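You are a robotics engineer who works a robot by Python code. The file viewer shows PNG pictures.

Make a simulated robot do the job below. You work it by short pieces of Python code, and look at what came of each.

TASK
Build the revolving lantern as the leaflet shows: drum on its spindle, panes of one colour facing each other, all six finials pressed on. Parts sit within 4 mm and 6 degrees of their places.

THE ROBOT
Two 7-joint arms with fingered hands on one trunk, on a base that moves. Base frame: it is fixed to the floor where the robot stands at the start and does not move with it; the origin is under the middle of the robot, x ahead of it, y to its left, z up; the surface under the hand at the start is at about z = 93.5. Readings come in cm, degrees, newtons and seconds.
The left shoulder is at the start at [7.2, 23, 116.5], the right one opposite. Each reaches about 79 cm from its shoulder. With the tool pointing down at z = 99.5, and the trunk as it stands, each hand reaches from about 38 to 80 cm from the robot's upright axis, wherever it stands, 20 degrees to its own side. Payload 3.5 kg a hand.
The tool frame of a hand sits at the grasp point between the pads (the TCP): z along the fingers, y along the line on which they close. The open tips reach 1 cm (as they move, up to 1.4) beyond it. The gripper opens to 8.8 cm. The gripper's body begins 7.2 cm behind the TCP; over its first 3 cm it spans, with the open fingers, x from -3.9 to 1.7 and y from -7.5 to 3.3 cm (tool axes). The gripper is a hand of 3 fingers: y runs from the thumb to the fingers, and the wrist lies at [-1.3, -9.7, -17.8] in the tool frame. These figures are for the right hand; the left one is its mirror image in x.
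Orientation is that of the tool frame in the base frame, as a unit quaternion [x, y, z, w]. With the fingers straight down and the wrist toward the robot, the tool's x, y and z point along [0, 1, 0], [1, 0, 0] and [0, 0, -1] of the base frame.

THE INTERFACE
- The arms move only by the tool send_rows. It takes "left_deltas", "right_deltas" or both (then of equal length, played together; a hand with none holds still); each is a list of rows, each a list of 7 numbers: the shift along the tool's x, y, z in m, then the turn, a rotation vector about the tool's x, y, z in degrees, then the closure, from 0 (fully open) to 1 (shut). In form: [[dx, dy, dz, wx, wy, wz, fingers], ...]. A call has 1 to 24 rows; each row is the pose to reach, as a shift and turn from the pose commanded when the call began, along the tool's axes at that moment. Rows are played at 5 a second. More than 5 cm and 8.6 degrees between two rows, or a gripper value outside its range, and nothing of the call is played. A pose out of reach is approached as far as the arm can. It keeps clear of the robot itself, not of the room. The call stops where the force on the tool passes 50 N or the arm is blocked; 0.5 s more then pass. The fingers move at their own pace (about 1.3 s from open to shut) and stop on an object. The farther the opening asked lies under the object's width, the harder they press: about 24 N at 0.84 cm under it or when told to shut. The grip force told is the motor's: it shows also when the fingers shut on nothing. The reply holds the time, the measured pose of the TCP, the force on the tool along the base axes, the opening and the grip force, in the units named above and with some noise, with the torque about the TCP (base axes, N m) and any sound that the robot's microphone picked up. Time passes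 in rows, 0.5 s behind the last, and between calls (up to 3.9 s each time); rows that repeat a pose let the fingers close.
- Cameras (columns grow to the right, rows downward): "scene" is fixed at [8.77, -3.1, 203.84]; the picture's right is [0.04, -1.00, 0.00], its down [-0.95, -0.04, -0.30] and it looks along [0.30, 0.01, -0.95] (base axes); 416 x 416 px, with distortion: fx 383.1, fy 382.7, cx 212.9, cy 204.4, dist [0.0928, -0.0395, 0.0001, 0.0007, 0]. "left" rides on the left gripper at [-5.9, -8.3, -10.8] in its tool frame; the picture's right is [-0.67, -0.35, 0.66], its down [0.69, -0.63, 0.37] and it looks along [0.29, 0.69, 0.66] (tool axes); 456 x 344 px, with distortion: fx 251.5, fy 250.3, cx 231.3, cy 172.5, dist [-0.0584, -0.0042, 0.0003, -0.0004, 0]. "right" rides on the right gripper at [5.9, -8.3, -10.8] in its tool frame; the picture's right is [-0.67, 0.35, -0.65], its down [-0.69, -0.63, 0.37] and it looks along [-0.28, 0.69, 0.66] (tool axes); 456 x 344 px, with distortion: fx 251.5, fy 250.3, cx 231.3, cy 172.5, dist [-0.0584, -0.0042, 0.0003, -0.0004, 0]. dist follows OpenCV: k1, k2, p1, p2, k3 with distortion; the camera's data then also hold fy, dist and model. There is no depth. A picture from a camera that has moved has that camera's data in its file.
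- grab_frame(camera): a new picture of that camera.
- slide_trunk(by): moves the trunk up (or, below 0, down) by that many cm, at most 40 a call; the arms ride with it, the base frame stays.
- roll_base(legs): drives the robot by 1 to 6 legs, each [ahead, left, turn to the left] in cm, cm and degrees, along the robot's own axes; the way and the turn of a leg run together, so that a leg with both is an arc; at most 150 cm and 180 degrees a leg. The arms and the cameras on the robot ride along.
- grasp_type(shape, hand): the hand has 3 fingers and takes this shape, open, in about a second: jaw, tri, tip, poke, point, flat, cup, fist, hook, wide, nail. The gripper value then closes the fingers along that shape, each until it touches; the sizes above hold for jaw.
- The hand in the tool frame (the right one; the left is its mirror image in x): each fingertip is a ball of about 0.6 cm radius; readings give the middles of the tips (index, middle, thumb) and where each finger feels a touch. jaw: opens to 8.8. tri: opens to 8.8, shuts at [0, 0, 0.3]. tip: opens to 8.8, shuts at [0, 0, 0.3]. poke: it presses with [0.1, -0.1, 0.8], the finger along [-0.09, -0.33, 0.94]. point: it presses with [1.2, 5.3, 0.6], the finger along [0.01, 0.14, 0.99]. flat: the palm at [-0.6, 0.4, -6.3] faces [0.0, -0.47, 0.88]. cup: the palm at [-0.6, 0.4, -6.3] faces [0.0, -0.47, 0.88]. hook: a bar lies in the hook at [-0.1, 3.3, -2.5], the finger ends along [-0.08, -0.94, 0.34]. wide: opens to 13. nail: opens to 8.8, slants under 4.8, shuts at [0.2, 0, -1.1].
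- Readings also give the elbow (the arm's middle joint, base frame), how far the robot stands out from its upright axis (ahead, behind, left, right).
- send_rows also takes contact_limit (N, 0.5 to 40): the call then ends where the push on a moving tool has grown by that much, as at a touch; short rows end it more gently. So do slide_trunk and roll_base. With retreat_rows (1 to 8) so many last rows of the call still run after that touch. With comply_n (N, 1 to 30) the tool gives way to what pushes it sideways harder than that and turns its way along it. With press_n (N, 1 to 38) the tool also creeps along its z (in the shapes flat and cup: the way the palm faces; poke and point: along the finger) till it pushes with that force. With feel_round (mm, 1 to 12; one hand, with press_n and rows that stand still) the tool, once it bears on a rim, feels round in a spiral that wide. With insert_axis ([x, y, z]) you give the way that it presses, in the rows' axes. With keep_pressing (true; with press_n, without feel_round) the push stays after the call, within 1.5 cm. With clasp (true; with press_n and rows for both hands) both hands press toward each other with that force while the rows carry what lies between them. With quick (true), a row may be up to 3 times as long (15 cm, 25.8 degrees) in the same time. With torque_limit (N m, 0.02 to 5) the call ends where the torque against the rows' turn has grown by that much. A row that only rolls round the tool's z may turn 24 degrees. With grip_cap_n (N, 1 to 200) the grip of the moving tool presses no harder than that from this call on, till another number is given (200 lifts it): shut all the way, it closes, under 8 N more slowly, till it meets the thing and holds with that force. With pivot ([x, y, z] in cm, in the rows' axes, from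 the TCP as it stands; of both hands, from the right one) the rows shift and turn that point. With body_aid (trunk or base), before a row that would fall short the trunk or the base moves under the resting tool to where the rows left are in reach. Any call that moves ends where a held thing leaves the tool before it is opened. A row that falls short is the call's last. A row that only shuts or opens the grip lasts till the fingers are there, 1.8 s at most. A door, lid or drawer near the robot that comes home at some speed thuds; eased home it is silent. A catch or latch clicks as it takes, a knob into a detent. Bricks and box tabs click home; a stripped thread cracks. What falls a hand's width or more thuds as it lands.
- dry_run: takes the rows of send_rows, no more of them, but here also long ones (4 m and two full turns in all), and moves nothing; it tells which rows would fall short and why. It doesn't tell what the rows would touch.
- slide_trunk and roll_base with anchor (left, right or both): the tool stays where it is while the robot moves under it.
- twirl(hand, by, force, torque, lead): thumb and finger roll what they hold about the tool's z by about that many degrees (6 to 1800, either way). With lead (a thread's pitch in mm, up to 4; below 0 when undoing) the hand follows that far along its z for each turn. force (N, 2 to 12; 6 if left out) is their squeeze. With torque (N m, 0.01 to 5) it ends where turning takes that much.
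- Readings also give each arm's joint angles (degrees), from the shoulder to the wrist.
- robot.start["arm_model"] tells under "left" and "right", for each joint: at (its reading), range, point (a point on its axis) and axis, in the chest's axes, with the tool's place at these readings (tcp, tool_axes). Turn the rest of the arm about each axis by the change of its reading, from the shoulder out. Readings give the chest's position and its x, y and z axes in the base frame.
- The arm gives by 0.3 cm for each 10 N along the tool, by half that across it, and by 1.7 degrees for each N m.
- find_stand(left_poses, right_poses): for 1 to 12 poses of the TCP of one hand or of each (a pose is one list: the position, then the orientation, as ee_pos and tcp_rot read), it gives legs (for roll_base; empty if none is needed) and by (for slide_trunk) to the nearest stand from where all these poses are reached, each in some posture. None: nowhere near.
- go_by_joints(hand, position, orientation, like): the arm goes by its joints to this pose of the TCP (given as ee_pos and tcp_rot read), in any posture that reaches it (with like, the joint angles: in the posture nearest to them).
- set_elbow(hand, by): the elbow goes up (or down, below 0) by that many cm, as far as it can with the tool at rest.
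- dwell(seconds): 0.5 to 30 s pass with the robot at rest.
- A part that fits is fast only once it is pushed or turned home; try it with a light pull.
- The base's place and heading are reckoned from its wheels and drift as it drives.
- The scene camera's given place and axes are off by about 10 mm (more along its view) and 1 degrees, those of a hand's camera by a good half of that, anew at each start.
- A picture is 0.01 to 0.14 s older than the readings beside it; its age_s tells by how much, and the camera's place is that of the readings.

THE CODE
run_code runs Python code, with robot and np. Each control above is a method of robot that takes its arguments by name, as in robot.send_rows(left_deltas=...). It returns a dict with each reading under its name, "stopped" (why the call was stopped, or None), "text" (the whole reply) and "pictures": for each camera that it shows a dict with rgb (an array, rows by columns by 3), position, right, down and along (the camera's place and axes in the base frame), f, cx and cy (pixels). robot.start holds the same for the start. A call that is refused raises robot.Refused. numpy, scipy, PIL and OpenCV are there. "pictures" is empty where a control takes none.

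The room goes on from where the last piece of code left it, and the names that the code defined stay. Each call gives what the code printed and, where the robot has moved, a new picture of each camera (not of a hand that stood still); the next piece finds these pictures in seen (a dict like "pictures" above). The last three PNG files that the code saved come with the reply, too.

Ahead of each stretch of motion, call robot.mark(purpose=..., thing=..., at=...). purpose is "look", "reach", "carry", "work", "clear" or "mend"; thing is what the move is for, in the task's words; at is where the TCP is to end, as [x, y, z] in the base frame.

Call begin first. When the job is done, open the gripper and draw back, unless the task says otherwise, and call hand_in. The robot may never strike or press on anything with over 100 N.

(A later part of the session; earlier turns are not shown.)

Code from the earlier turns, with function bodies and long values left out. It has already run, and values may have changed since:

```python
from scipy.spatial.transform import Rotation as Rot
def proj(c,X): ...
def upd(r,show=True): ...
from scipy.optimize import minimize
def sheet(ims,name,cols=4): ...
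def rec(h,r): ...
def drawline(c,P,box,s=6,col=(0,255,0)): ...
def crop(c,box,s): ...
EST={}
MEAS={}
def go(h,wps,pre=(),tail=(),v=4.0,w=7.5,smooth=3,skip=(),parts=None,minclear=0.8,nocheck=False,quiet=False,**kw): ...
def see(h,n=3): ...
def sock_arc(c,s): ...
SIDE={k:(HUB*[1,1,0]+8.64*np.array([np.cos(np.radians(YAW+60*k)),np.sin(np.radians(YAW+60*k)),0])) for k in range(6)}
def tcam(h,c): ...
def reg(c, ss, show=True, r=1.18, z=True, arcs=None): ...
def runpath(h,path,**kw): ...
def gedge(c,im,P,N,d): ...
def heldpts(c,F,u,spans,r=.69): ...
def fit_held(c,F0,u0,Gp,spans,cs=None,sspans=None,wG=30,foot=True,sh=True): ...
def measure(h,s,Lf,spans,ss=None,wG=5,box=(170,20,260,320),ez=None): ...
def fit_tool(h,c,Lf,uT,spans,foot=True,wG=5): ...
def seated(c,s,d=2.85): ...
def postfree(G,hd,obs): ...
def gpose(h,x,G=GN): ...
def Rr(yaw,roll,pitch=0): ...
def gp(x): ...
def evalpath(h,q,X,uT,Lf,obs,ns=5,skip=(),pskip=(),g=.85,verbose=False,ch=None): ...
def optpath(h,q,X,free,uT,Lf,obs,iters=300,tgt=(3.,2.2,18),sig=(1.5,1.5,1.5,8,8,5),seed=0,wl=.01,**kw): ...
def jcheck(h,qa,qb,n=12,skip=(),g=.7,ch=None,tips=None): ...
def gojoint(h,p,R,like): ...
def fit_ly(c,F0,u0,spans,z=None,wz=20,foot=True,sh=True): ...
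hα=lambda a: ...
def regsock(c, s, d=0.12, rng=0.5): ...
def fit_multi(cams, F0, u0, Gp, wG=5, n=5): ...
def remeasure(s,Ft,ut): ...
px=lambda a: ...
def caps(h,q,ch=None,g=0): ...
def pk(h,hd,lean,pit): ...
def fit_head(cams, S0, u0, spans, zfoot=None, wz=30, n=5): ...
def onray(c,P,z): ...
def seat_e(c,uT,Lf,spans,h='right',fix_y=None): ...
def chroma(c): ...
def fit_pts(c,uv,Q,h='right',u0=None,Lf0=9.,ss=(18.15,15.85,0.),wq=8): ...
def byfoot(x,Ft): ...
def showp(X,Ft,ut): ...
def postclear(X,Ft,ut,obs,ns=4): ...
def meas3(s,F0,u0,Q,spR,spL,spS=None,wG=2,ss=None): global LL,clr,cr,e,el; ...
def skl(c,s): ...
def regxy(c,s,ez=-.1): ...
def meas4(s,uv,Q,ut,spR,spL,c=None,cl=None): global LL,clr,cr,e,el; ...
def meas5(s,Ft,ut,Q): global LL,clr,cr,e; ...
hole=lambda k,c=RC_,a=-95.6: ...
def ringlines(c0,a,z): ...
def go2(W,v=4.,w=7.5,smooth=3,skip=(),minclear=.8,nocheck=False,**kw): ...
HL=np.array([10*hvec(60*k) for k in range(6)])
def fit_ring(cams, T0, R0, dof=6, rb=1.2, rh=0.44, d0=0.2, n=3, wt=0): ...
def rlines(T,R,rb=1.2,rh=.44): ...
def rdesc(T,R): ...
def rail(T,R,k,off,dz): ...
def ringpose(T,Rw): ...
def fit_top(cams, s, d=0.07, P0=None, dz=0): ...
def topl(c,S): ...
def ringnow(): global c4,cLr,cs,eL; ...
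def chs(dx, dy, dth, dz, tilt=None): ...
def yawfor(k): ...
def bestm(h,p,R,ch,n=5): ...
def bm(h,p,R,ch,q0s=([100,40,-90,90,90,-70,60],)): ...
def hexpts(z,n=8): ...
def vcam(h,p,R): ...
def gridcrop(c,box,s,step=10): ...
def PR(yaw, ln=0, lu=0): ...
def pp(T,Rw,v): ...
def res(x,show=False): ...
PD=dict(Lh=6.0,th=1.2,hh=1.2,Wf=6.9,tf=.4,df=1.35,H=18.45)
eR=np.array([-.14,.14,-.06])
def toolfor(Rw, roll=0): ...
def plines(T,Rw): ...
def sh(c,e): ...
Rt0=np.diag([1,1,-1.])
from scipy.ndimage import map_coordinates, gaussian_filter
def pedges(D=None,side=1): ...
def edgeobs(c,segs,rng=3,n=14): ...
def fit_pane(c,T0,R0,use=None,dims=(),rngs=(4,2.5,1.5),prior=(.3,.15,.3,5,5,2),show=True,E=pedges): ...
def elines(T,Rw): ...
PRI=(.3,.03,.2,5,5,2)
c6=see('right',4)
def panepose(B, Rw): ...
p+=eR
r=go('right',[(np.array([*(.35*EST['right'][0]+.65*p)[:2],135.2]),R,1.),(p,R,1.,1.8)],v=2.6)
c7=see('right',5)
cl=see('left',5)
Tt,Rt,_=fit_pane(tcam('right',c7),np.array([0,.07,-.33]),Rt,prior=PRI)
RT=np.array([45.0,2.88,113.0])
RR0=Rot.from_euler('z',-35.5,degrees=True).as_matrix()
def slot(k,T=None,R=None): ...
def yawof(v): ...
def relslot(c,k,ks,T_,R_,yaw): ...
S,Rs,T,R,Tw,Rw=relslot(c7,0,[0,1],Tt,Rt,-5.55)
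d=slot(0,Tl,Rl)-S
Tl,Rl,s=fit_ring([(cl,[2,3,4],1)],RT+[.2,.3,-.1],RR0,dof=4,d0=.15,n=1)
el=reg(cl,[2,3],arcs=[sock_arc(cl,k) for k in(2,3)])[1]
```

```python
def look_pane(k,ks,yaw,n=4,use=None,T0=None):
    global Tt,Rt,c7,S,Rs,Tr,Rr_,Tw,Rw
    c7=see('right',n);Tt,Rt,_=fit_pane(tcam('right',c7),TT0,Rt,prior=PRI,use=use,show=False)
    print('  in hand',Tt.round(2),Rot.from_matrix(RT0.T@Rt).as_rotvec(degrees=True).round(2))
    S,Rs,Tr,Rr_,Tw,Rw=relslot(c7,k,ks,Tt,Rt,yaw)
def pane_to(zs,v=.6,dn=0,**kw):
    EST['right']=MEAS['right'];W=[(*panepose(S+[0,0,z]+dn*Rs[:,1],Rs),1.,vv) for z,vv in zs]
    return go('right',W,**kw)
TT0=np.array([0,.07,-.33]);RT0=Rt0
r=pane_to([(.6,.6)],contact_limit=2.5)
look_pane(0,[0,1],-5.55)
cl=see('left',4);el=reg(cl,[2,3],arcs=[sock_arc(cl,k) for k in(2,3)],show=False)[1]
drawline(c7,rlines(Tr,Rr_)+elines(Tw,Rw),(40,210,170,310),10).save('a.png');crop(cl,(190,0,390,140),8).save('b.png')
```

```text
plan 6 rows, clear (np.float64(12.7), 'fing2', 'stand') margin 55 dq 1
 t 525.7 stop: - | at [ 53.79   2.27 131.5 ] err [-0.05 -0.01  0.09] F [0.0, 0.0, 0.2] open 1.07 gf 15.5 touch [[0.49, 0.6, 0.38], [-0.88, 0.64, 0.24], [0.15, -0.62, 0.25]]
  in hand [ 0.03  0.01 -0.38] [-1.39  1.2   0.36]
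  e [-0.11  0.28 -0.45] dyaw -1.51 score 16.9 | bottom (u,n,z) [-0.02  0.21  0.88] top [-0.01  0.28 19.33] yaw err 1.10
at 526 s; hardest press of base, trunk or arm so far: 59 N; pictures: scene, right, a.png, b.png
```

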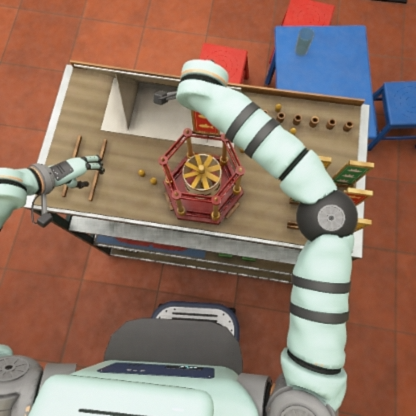

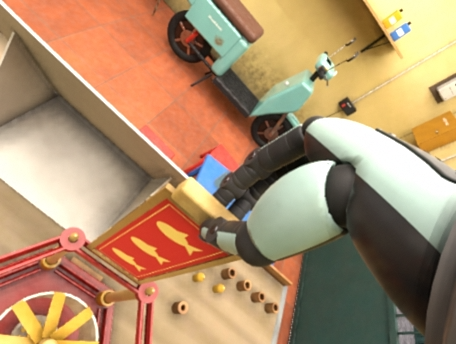

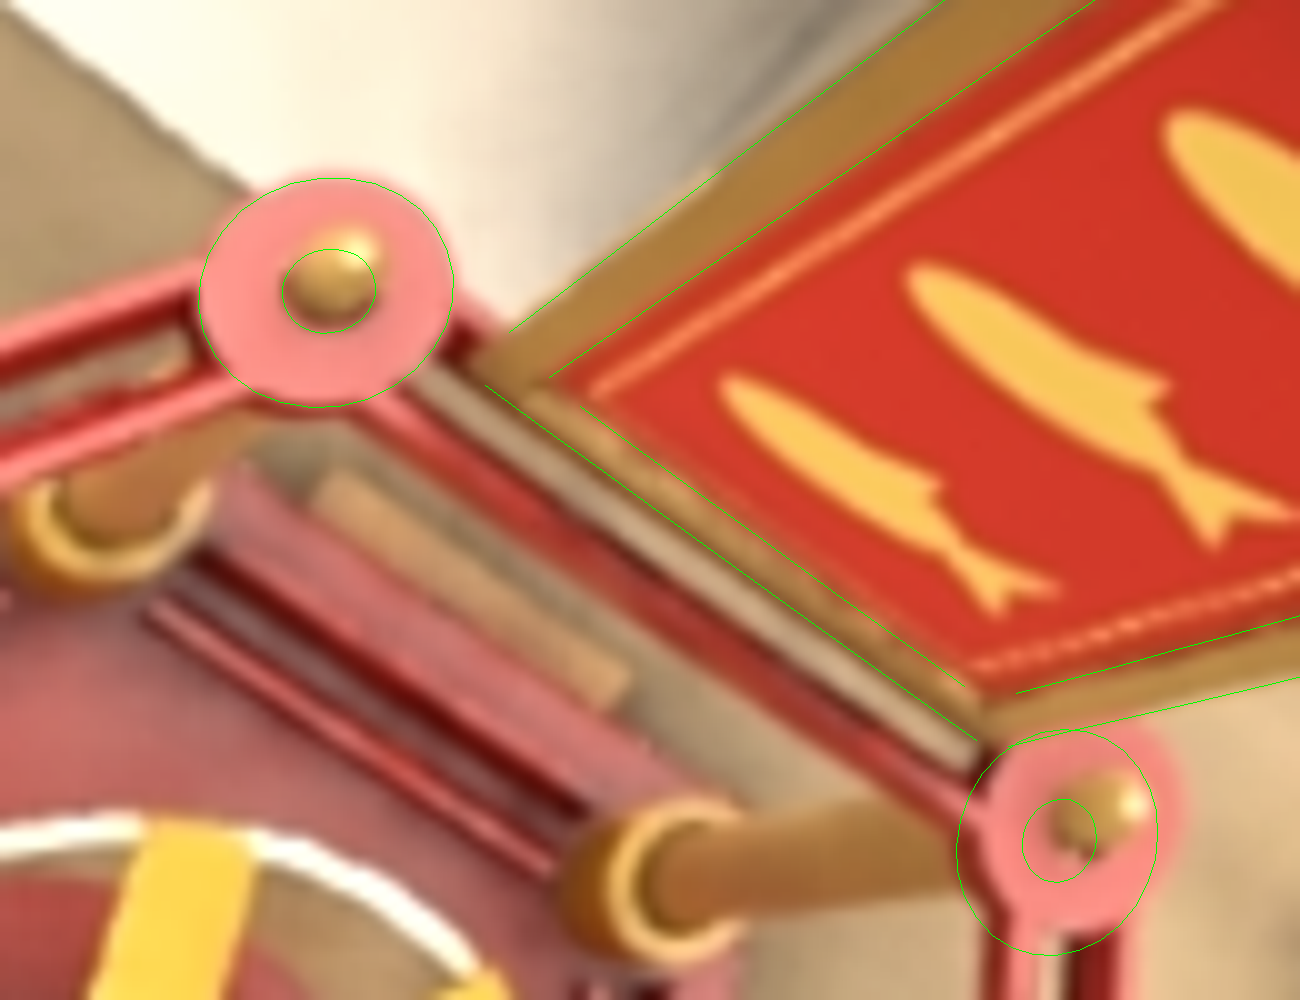

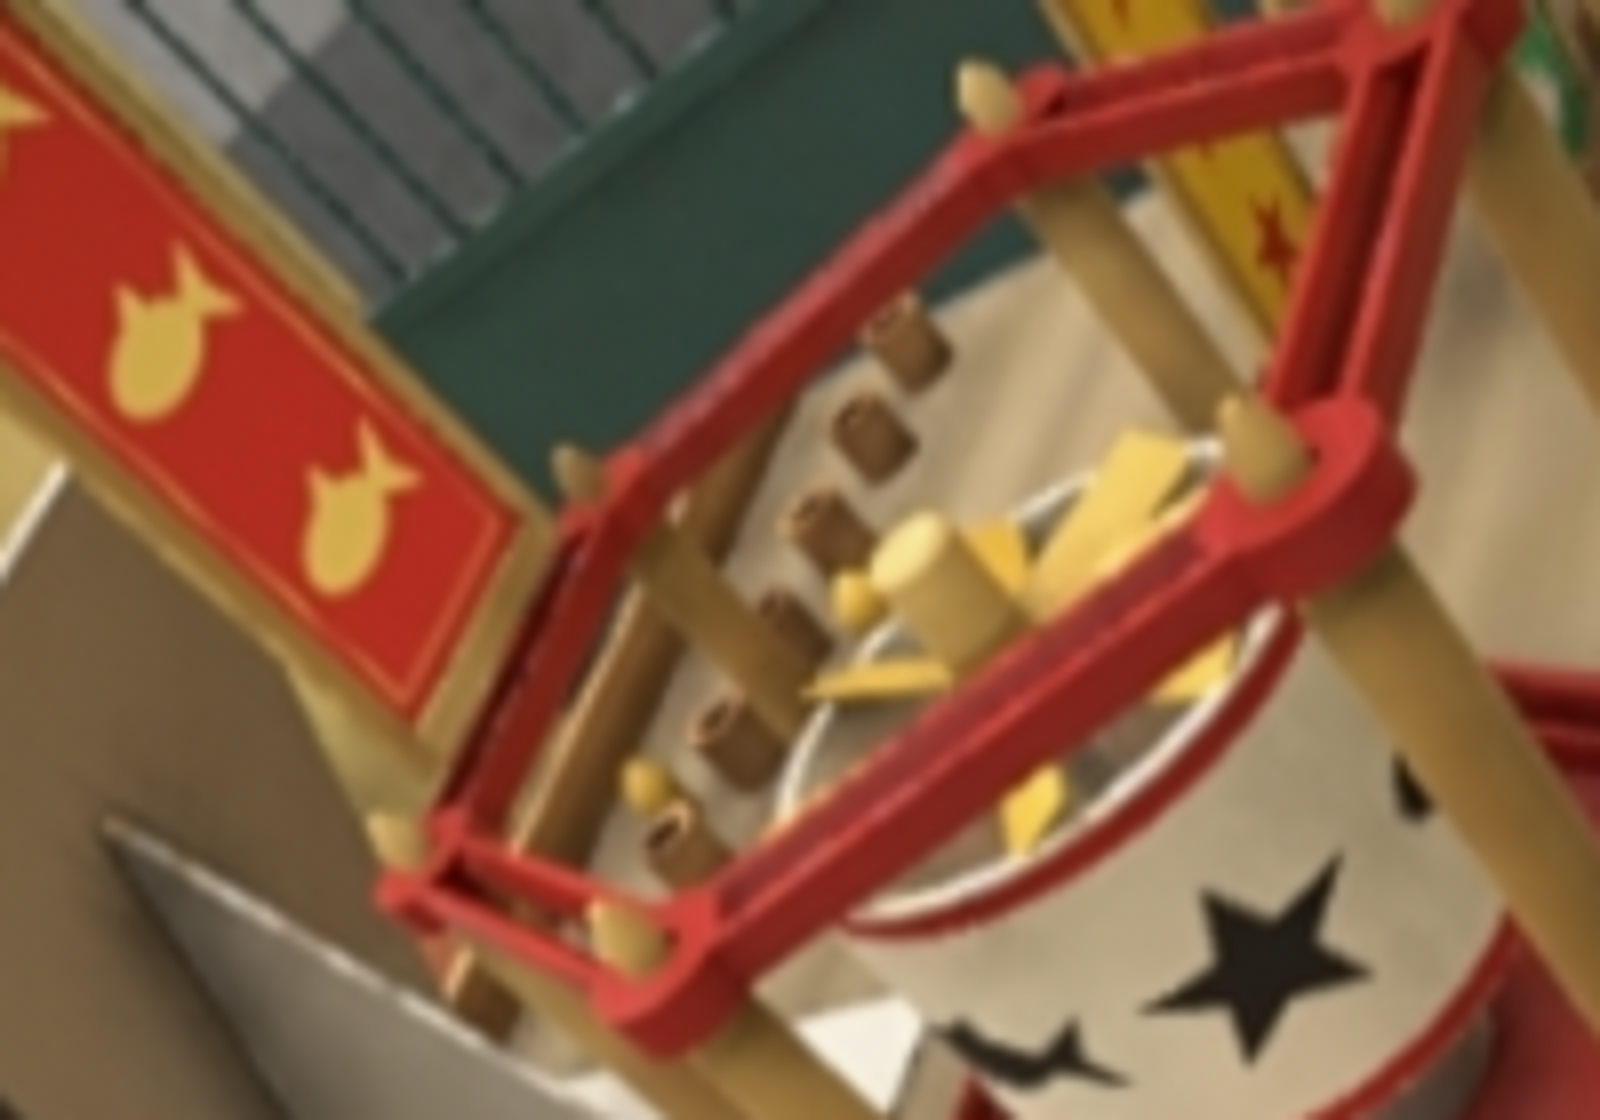

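```python
def fit_boss(c,ks,e0,dyaw=0,show=False):
    # e (3) + yaw from the bosses' top faces: signed edges
    im=gaussian_filter(c['rgb'].astype(float),(.5,.5,0));Lm=im[...,0]*.6+im[...,1]*.4;Ch=(im[...,0]-im[...,1])/(im.sum(2)+30)*400
    def I(a,X): return map_coordinates(a,proj(c,X).T[::-1],order=1,mode='nearest')
    items=[]
    for k in ks:
        C=RT+RR0@HL[k];hd=yawof(c['position']-C);out=yawof(RR0@HL[k]);an=np.arange(0,360,7.5)
        rail=np.array([min(abs((a-out-s+180)%360-180) for s in(120,-120))<42 for a in an]);near=np.cos(np.radians(an-hd))>.15
        U=np.c_[np.cos(np.radians(an)),np.sin(np.radians(an)),0*an];slotend=np.array([min(abs((a-out-s+180)%360-180) for s in(120,-120))<16 for a in an])
        items.append((k,U[~rail&~near],U[(~rail&near)|slotend],U[np.cos(np.radians(an-hd))>0],U[~rail&near]))
    def f(x,d):
        R=Rot.from_euler('z',dyaw+x[3]*5,degrees=True).as_matrix()@RR0;cen=np.mean([RR0@HL[k] for k in ks],0);T=RT+cen-R@RR0.T@cen+x[:3];s=0
        for k,Uf,Un,Up,Ub in items:
            C=T+R@HL[k];sq=lambda g:np.sum(np.sign(g)*(np.sqrt(np.abs(g)+2)-1.41))
            s+=sq(I(Ch,C+Uf*(1.2-d))-I(Ch,C+Uf*(1.2+d)))+sq(I(Lm,C+Un*(1.2-d))-I(Lm,C+Un*(1.2+d)))+.7*sq(I(Ch,C+Up*(.44+d))-I(Ch,C+Up*(.44-d)))
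        return -s/len(ks)+(x[2]-e0[2])**2*60+x[3]**2*300
    best=None
    for dx in([0,0],[.2,0],[-.2,0],[0,.2],[0,-.2]):
        x=np.r_[e0+np.r_[dx,0],0]
        for d in(.15,.07): s=minimize(f,x,args=(d,),method='Nelder-Mead',options=dict(initial_simplex=np.r_[[x],x+np.eye(4)*d],xatol=4e-3,fatol=2e-2,maxfev=200));x=s.x
        if best is None or s.fun<best.fun:best=s
    x=best.x;R=Rot.from_euler('z',dyaw+x[3]*5,degrees=True).as_matrix()@RR0;cen=np.mean([RR0@HL[k] for k in ks],0)
    return RT+cen-R@RR0.T@cen+x[:3],R,-best.fun
eS=np.array([.18,.28,-.12])
def relslot(c,k,ks,T_,R_,yaw):
    T,R,s=fit_boss(c,ks,eS,.2);p,Rm=MEAS['right']
    S=slot(k,T,R);dy=yawof(R[:,0])+35.5;Rs=PR(yaw+dy)
    Tw,Rw=p+Rm@T_,Rm@R_;B=pp(Tw,Rw,(0,0,-PD['H']))
    print('  e',(S-slot(k)).round(2),'dyaw %.2f score %.1f'%(dy,s),'| bottom (u,n,z)',(Rs.T@(B-S)).round(2),'top',(Rs.T@(Tw-S)).round(2),'yaw err %.2f'%((yawof(Rw[:,1])-yaw-dy+180)%360-180))
    return S,Rs,T,R,Tw,Rw
S,Rs,Tr,Rr_,Tw,Rw=relslot(c7,0,[0,1],Tt,Rt,-5.55)
print(reg(c7,[0,1],arcs=[sock_arc(c7,k) for k in(0,1)])[1])
drawline(c7,rlines(Tr,Rr_)+elines(Tw,Rw),(40,210,170,310),10).save('a.png')
```

```text
e [ 0.    0.29 -0.03] dyaw 0.11 score 175.4 | bottom (u,n,z) [-0.05  0.1   0.46] top [-0.03  0.17 18.91] yaw err -0.52
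  reg [-0.04  0.36  0.03] 25.6
[-0.04  0.36  0.03]
at 526 s; hardest press of base, trunk or arm so far: 59 N; pictures: a.png
```

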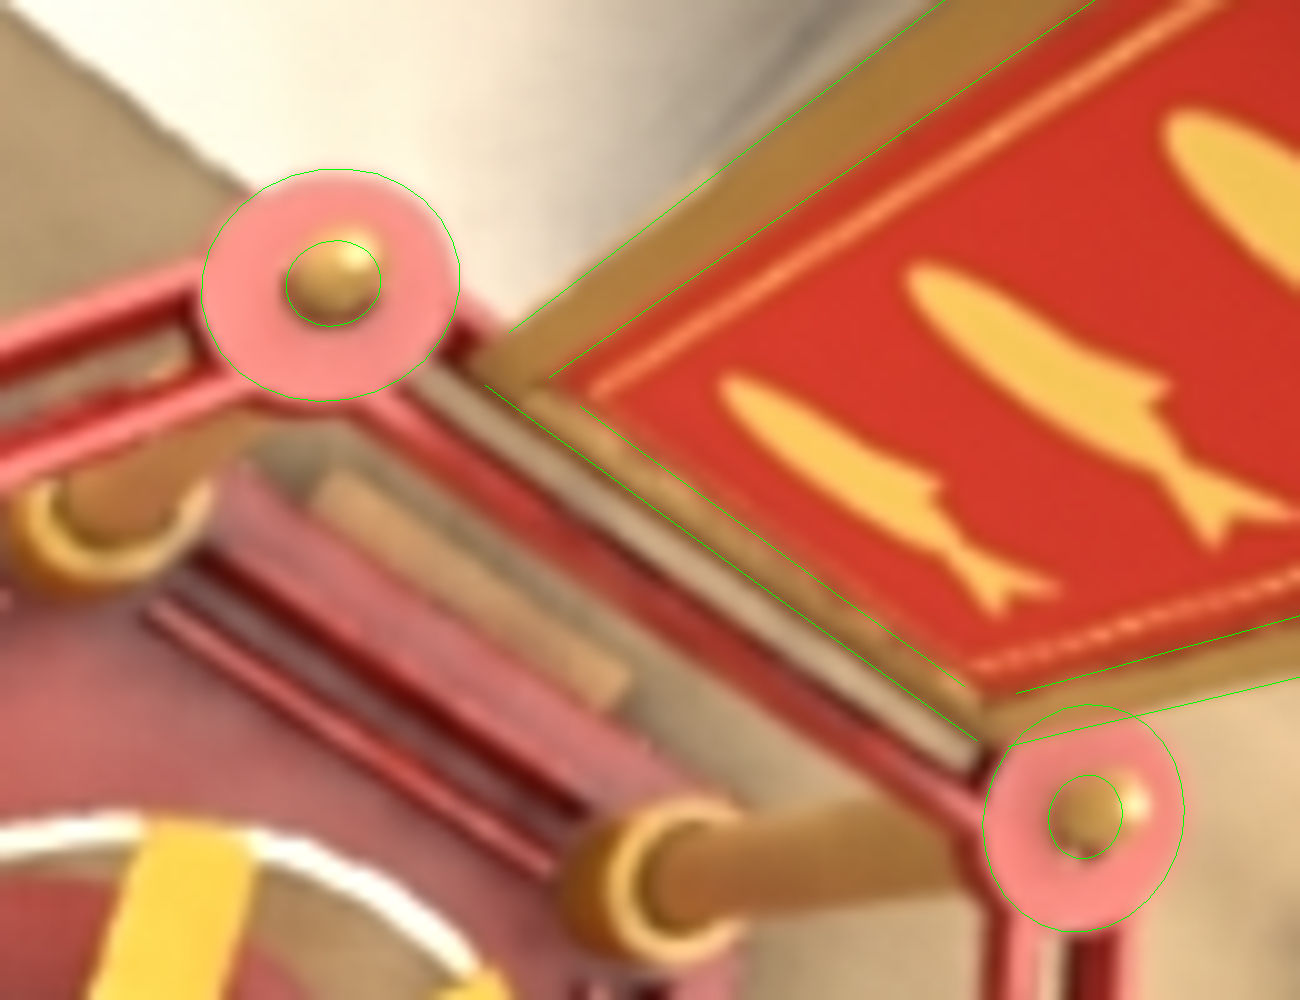

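```python
r=pane_to([(-1.2,.4),(-13.4,1.5)],contact_limit=2.5,skip=('stand',))
c7=see('right',4);cl=see('left',4)
Tt2,Rt2,_=fit_pane(tcam('right',c7),TT0,Rt,prior=PRI,use=['pl','pt','ol','ht','he','hn','pb','ob']);print(Tt2,Rot.from_matrix(RT0.T@Rt2).as_rotvec(degrees=True).round(2))
co,e=reg(c7,[0,1],arcs=[sock_arc(c7,k) for k in(0,1)]);p,Rm=MEAS['right'];Tw,Rw=p-e+Rm@Tt,Rm@Rt;print('bottom',Rs.T@(pp(Tw,Rw,(0,0,-PD['H']))-SIDE[0]))
drawline(co,elines(Tw,Rw),(30,160,250,330),7).save('a.png');crop(cl,(190,0,456,210),6).save('b.png')
```

```text
plan 15 rows, clear (np.float64(3.4), 'fing2', 'ring') margin 53 dq 2
 t 532.0 stop: - | at [ 53.47   2.35 117.67] err [-0.15  0.02  0.03] F [0.4, 0.3, 0.6] open 1.08 gf 15.9 touch [[0.56, 0.66, 0.18], [-0.92, 0.58, 0.23], [-0.01, -0.58, 0.2]]
  fit [-0.03 -0.01 -0.01  0.46 -0.98 -1.19] {'pl': (13, 0.2), 'pb': (14, 0.1), 'pt': (14, -0.1), 'ol': (14, -0.4), 'ob': (14, -0.3), 'ht': (14, 0.1), 'he': (12, -0.7), 'hn': (14, -0.1)}
[-0.03  0.06 -0.32] [-0.93  0.21 -0.82]
  reg [-0.06  0.33  0.05] 25.1
bottom [-0.01 -0.24 99.55]
at 532 s; hardest press of base, trunk or arm so far: 59 N; pictures: scene, right, a.png, b.png
```

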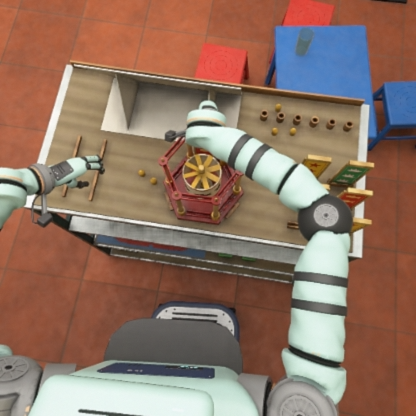

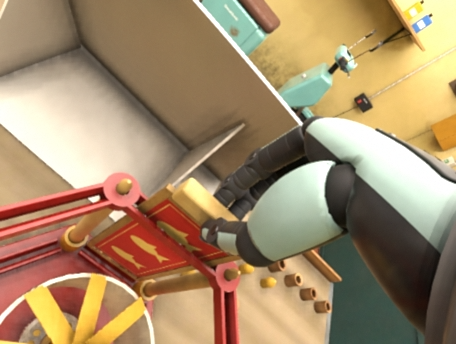

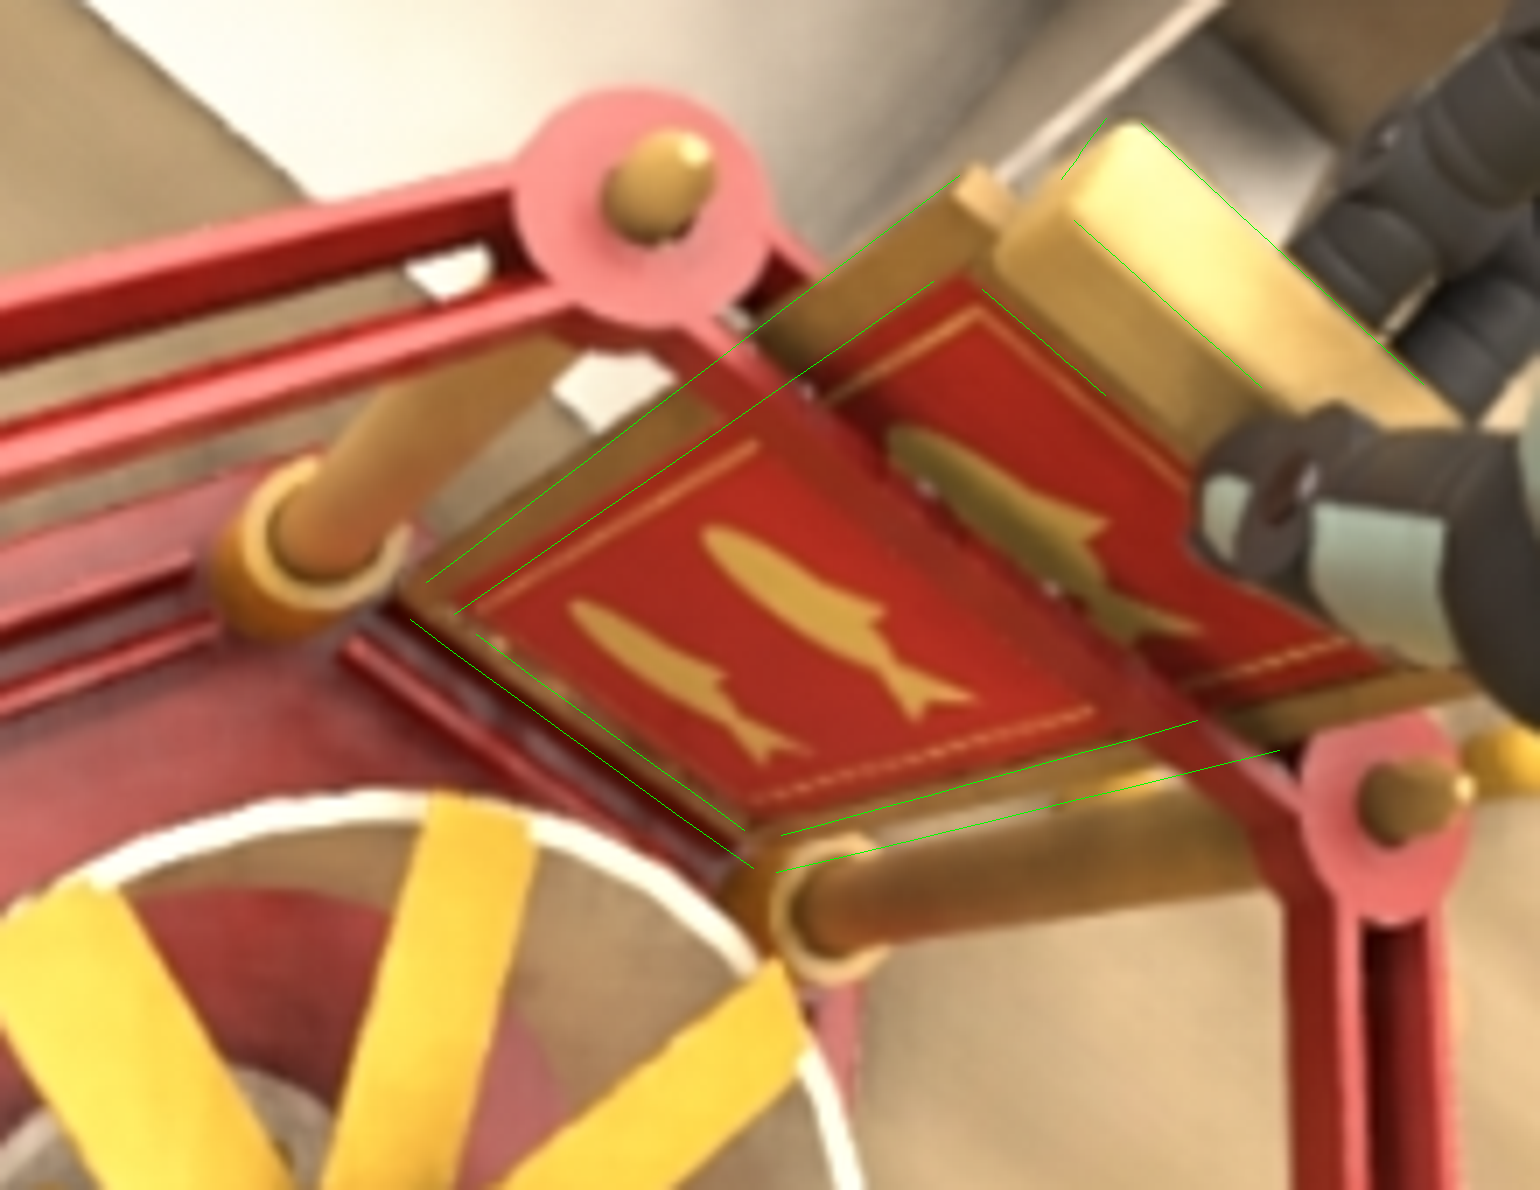

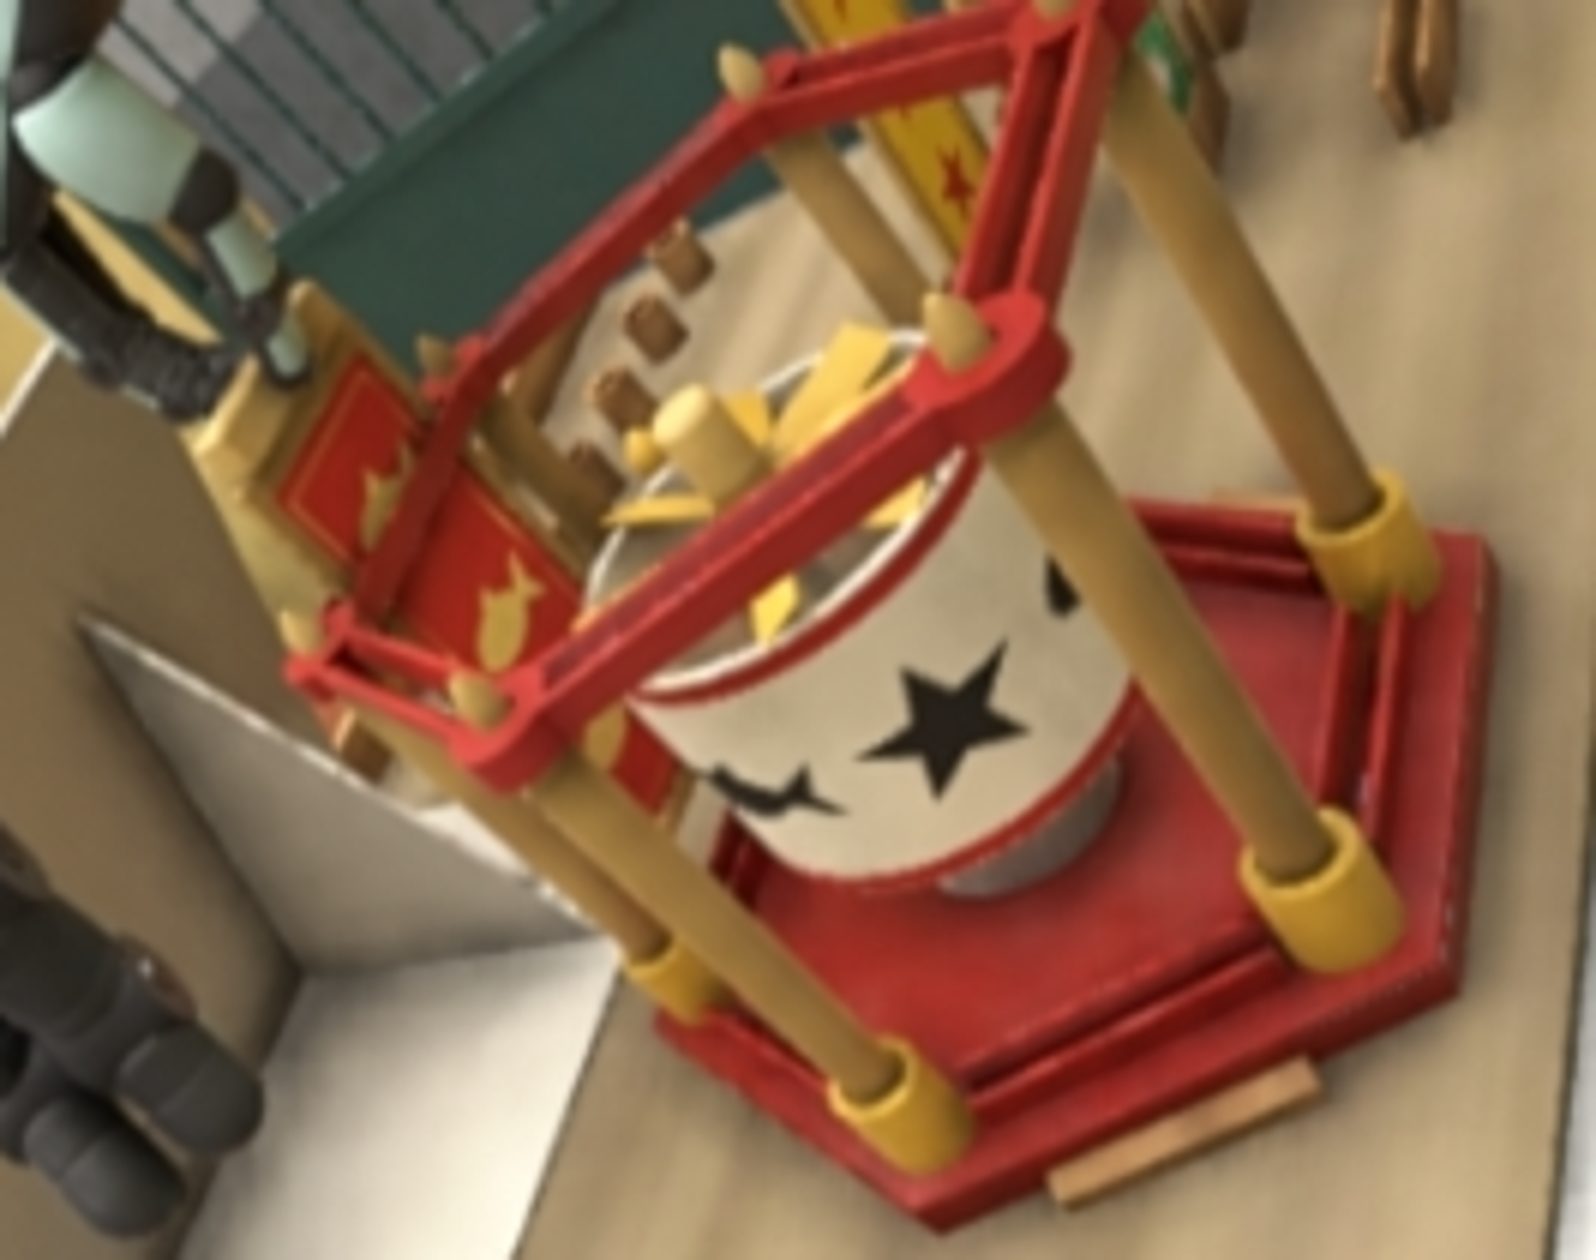

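```python
def pedges_low(D=None):
    E=pedges(D);D=D or PD;W,f,Wi,H,zb=D['Wf']/2,D['tf']/2,D['Wi'],D['H'],D['zb']
    E['pl']=((Wi,-f,-9),(Wi,-f,-zb+.8),1);E['ol']=((W,f,-9),(W,f,-H+.5),.5);E['pr']=((-Wi,0,-9.5),(-Wi,0,-zb+.8),1);E['or']=((-W,-f,-9.5),(-W,-f,-H+3),.6)
    E['pl2']=((Wi,-f,-2.3),(Wi,-f,-4),.5);return E
def look_low(k,ks,yaw,use=None,c=None):
    global Tt,Rt,c7,S,Rs,Tw,Rw,eS
    c7=c or see('right',4);Tt,Rt,_=fit_pane(tcam('right',c7),TT0,Rt,prior=PRI,E=pedges_low,use=use,rngs=(4,3,2,1.5));print('  in hand',Tt.round(2),Rot.from_matrix(RT0.T@Rt).as_rotvec(degrees=True).round(2))
    S,Rs,Tr,Rr_,Tw,Rw=relslot(c7,k,ks,Tt,Rt,yaw)
    co,e=reg(c7,ks,arcs=[sock_arc(c7,j) for j in ks]);print('  bottom vs rail',(Rs.T@(pp(Tw-e,Rw,(0,0,-PD['H']))-SIDE[k]-[0,0,96])).round(2))
    drawline(c7,rlines(Tr,Rr_)+[np.linspace(pp(Tw,Rw,a),pp(Tw,Rw,b),10) for a,b,w in pedges_low().values()],(30,160,250,330),7).save('a.png');return e
e=look_low(0,[0,1],-5.55,c=c7)
```

```text
fit [-0.03 -0.09  0.08  0.62 -0.98 -0.61] {'pl': (13, -0.0), 'pr': (14, 0.5), 'pb': (14, 0.3), 'pt': (14, 0.0), 'ol': (14, -0.5), 'or': (13, -0.3), 'ob': (14, -0.2), 'ht': (14, 0.0), 'he': (13, -0.0), 'hn': (14, 0.0), 'pl2': (14, 0.1)}
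  in hand [-0.03 -0.02 -0.41] [-0.78  0.21 -0.24]
  e [-0.16  0.36  0.06] dyaw 0.40 score 188.1 | bottom (u,n,z) [  0.26   0.05 -13.44] top [-0.1  -0.    5.01] yaw err 0.90
  reg [-0.06  0.33  0.05] 25.1
  bottom vs rail [ 0.24 -0.07  3.58]
at 532 s; hardest press of base, trunk or arm so far: 59 N; pictures: a.png
```

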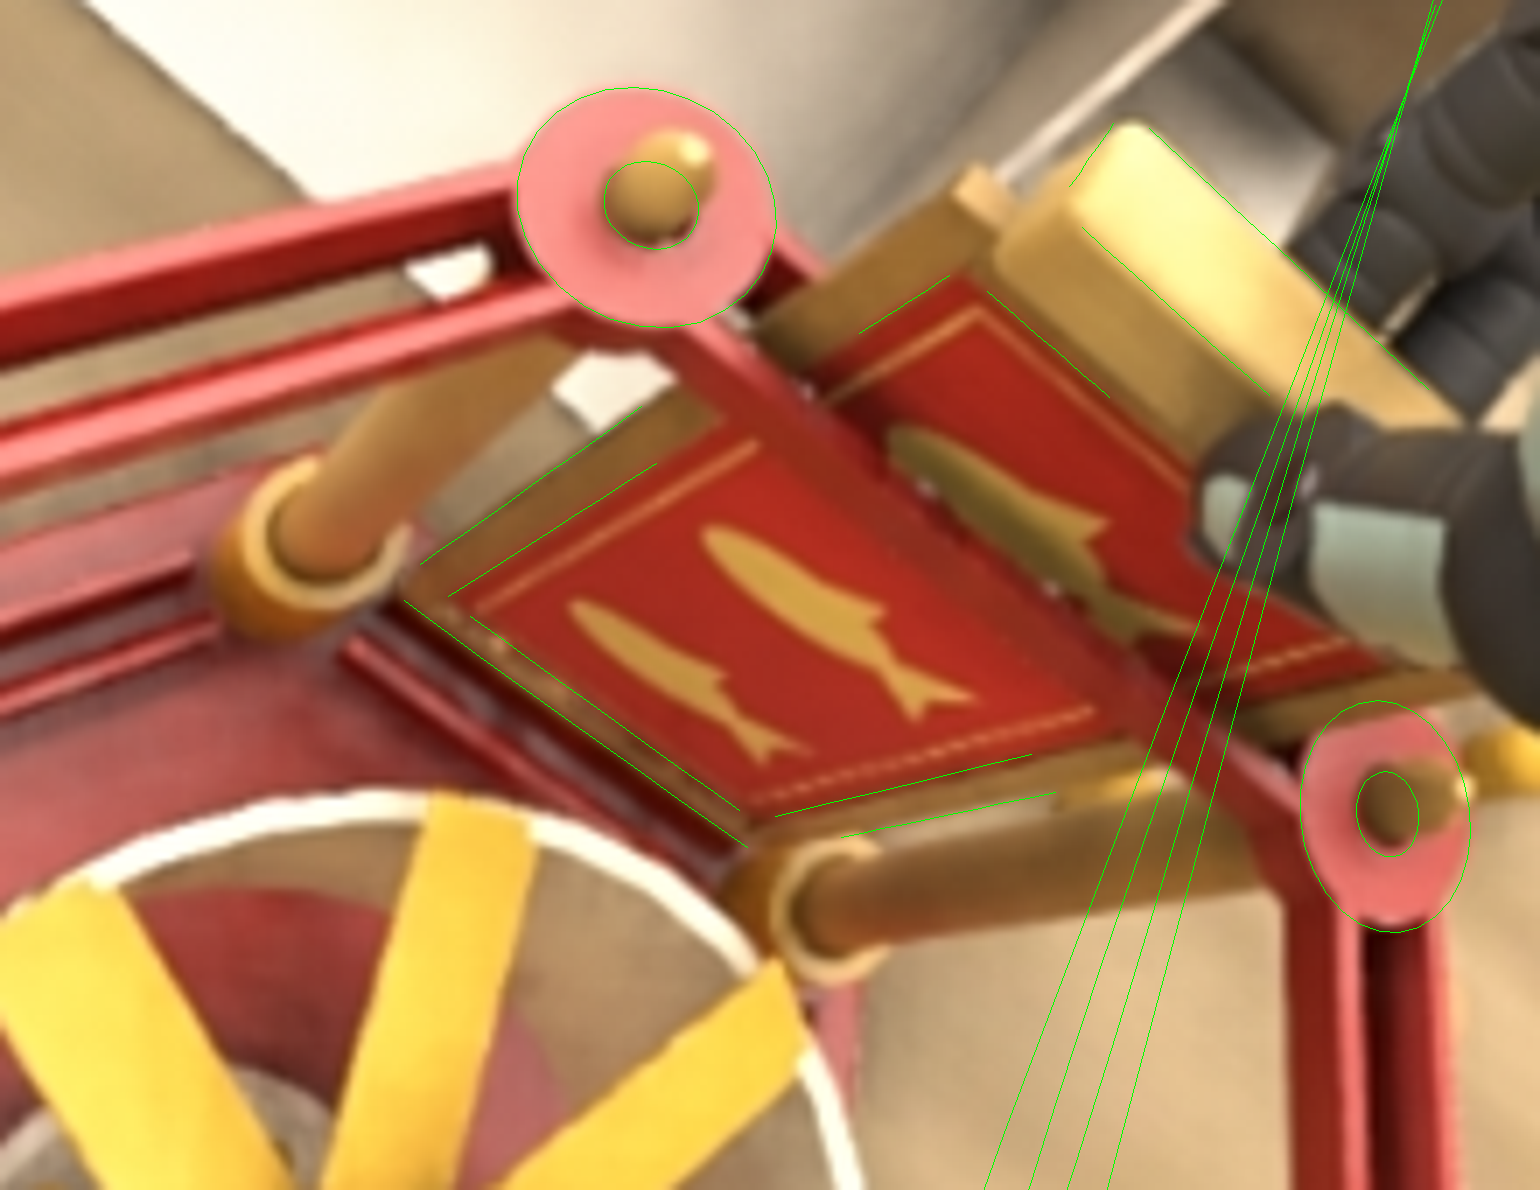

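```python
r=pane_to([(-13.8,.2),(-16.3,.5),(-17.35,.25)],contact_limit=2.5,skip=('stand','ring'))
e=look_low(0,[0,1],-5.55)
cl=see('left',4);crop(cl,(190,0,456,210),6).save('b.png')
```

```text
plan 14 rows, clear (np.float64(3.6), 'fing2', 'q1') margin 51 dq 1
 t 535.2 stop: stopped in row 14 (right hand): the force on the tool changed by as much as | at [ 53.65   2.51 114.02] err [0.17 0.08 0.26] F [-0.1, -0.7, 1.5] open 1.14 gf 16.3 touch [[0.5, 0.61, 0.16], [-0.86, 0.55, 0.22], [-0.05, -0.62, 0.18]]
  fit [-0.06  0.   -0.04 -0.11  0.16  0.75] {'pl': (14, 0.0), 'pr': (14, 0.5), 'pb': (13, 0.0), 'pt': (3, 2.0), 'ol': (14, -0.6), 'or': (14, -0.5), 'ob': (11, 0.8), 'ht': (14, -0.1), 'he': (14, 0.1), 'hn': (14, -0.3), 'pl2': (8, 0.6)}
  in hand [-0.06  0.07 -0.29] [-0.88  0.38  0.51]
  e [ 0.04  0.43 -0.01] dyaw 0.44 score 180.8 | bottom (u,n,z) [ -0.06   0.13 -17.13] top [-0.03  0.06  1.32] yaw err -0.90
  reg [-0.02  0.43  0.04] 24.6
  bottom vs rail [-0.09  0.16 -0.18]
at 535 s; hardest press of base, trunk or arm so far: 59 N; pictures: scene, right, a.png, b.png
```

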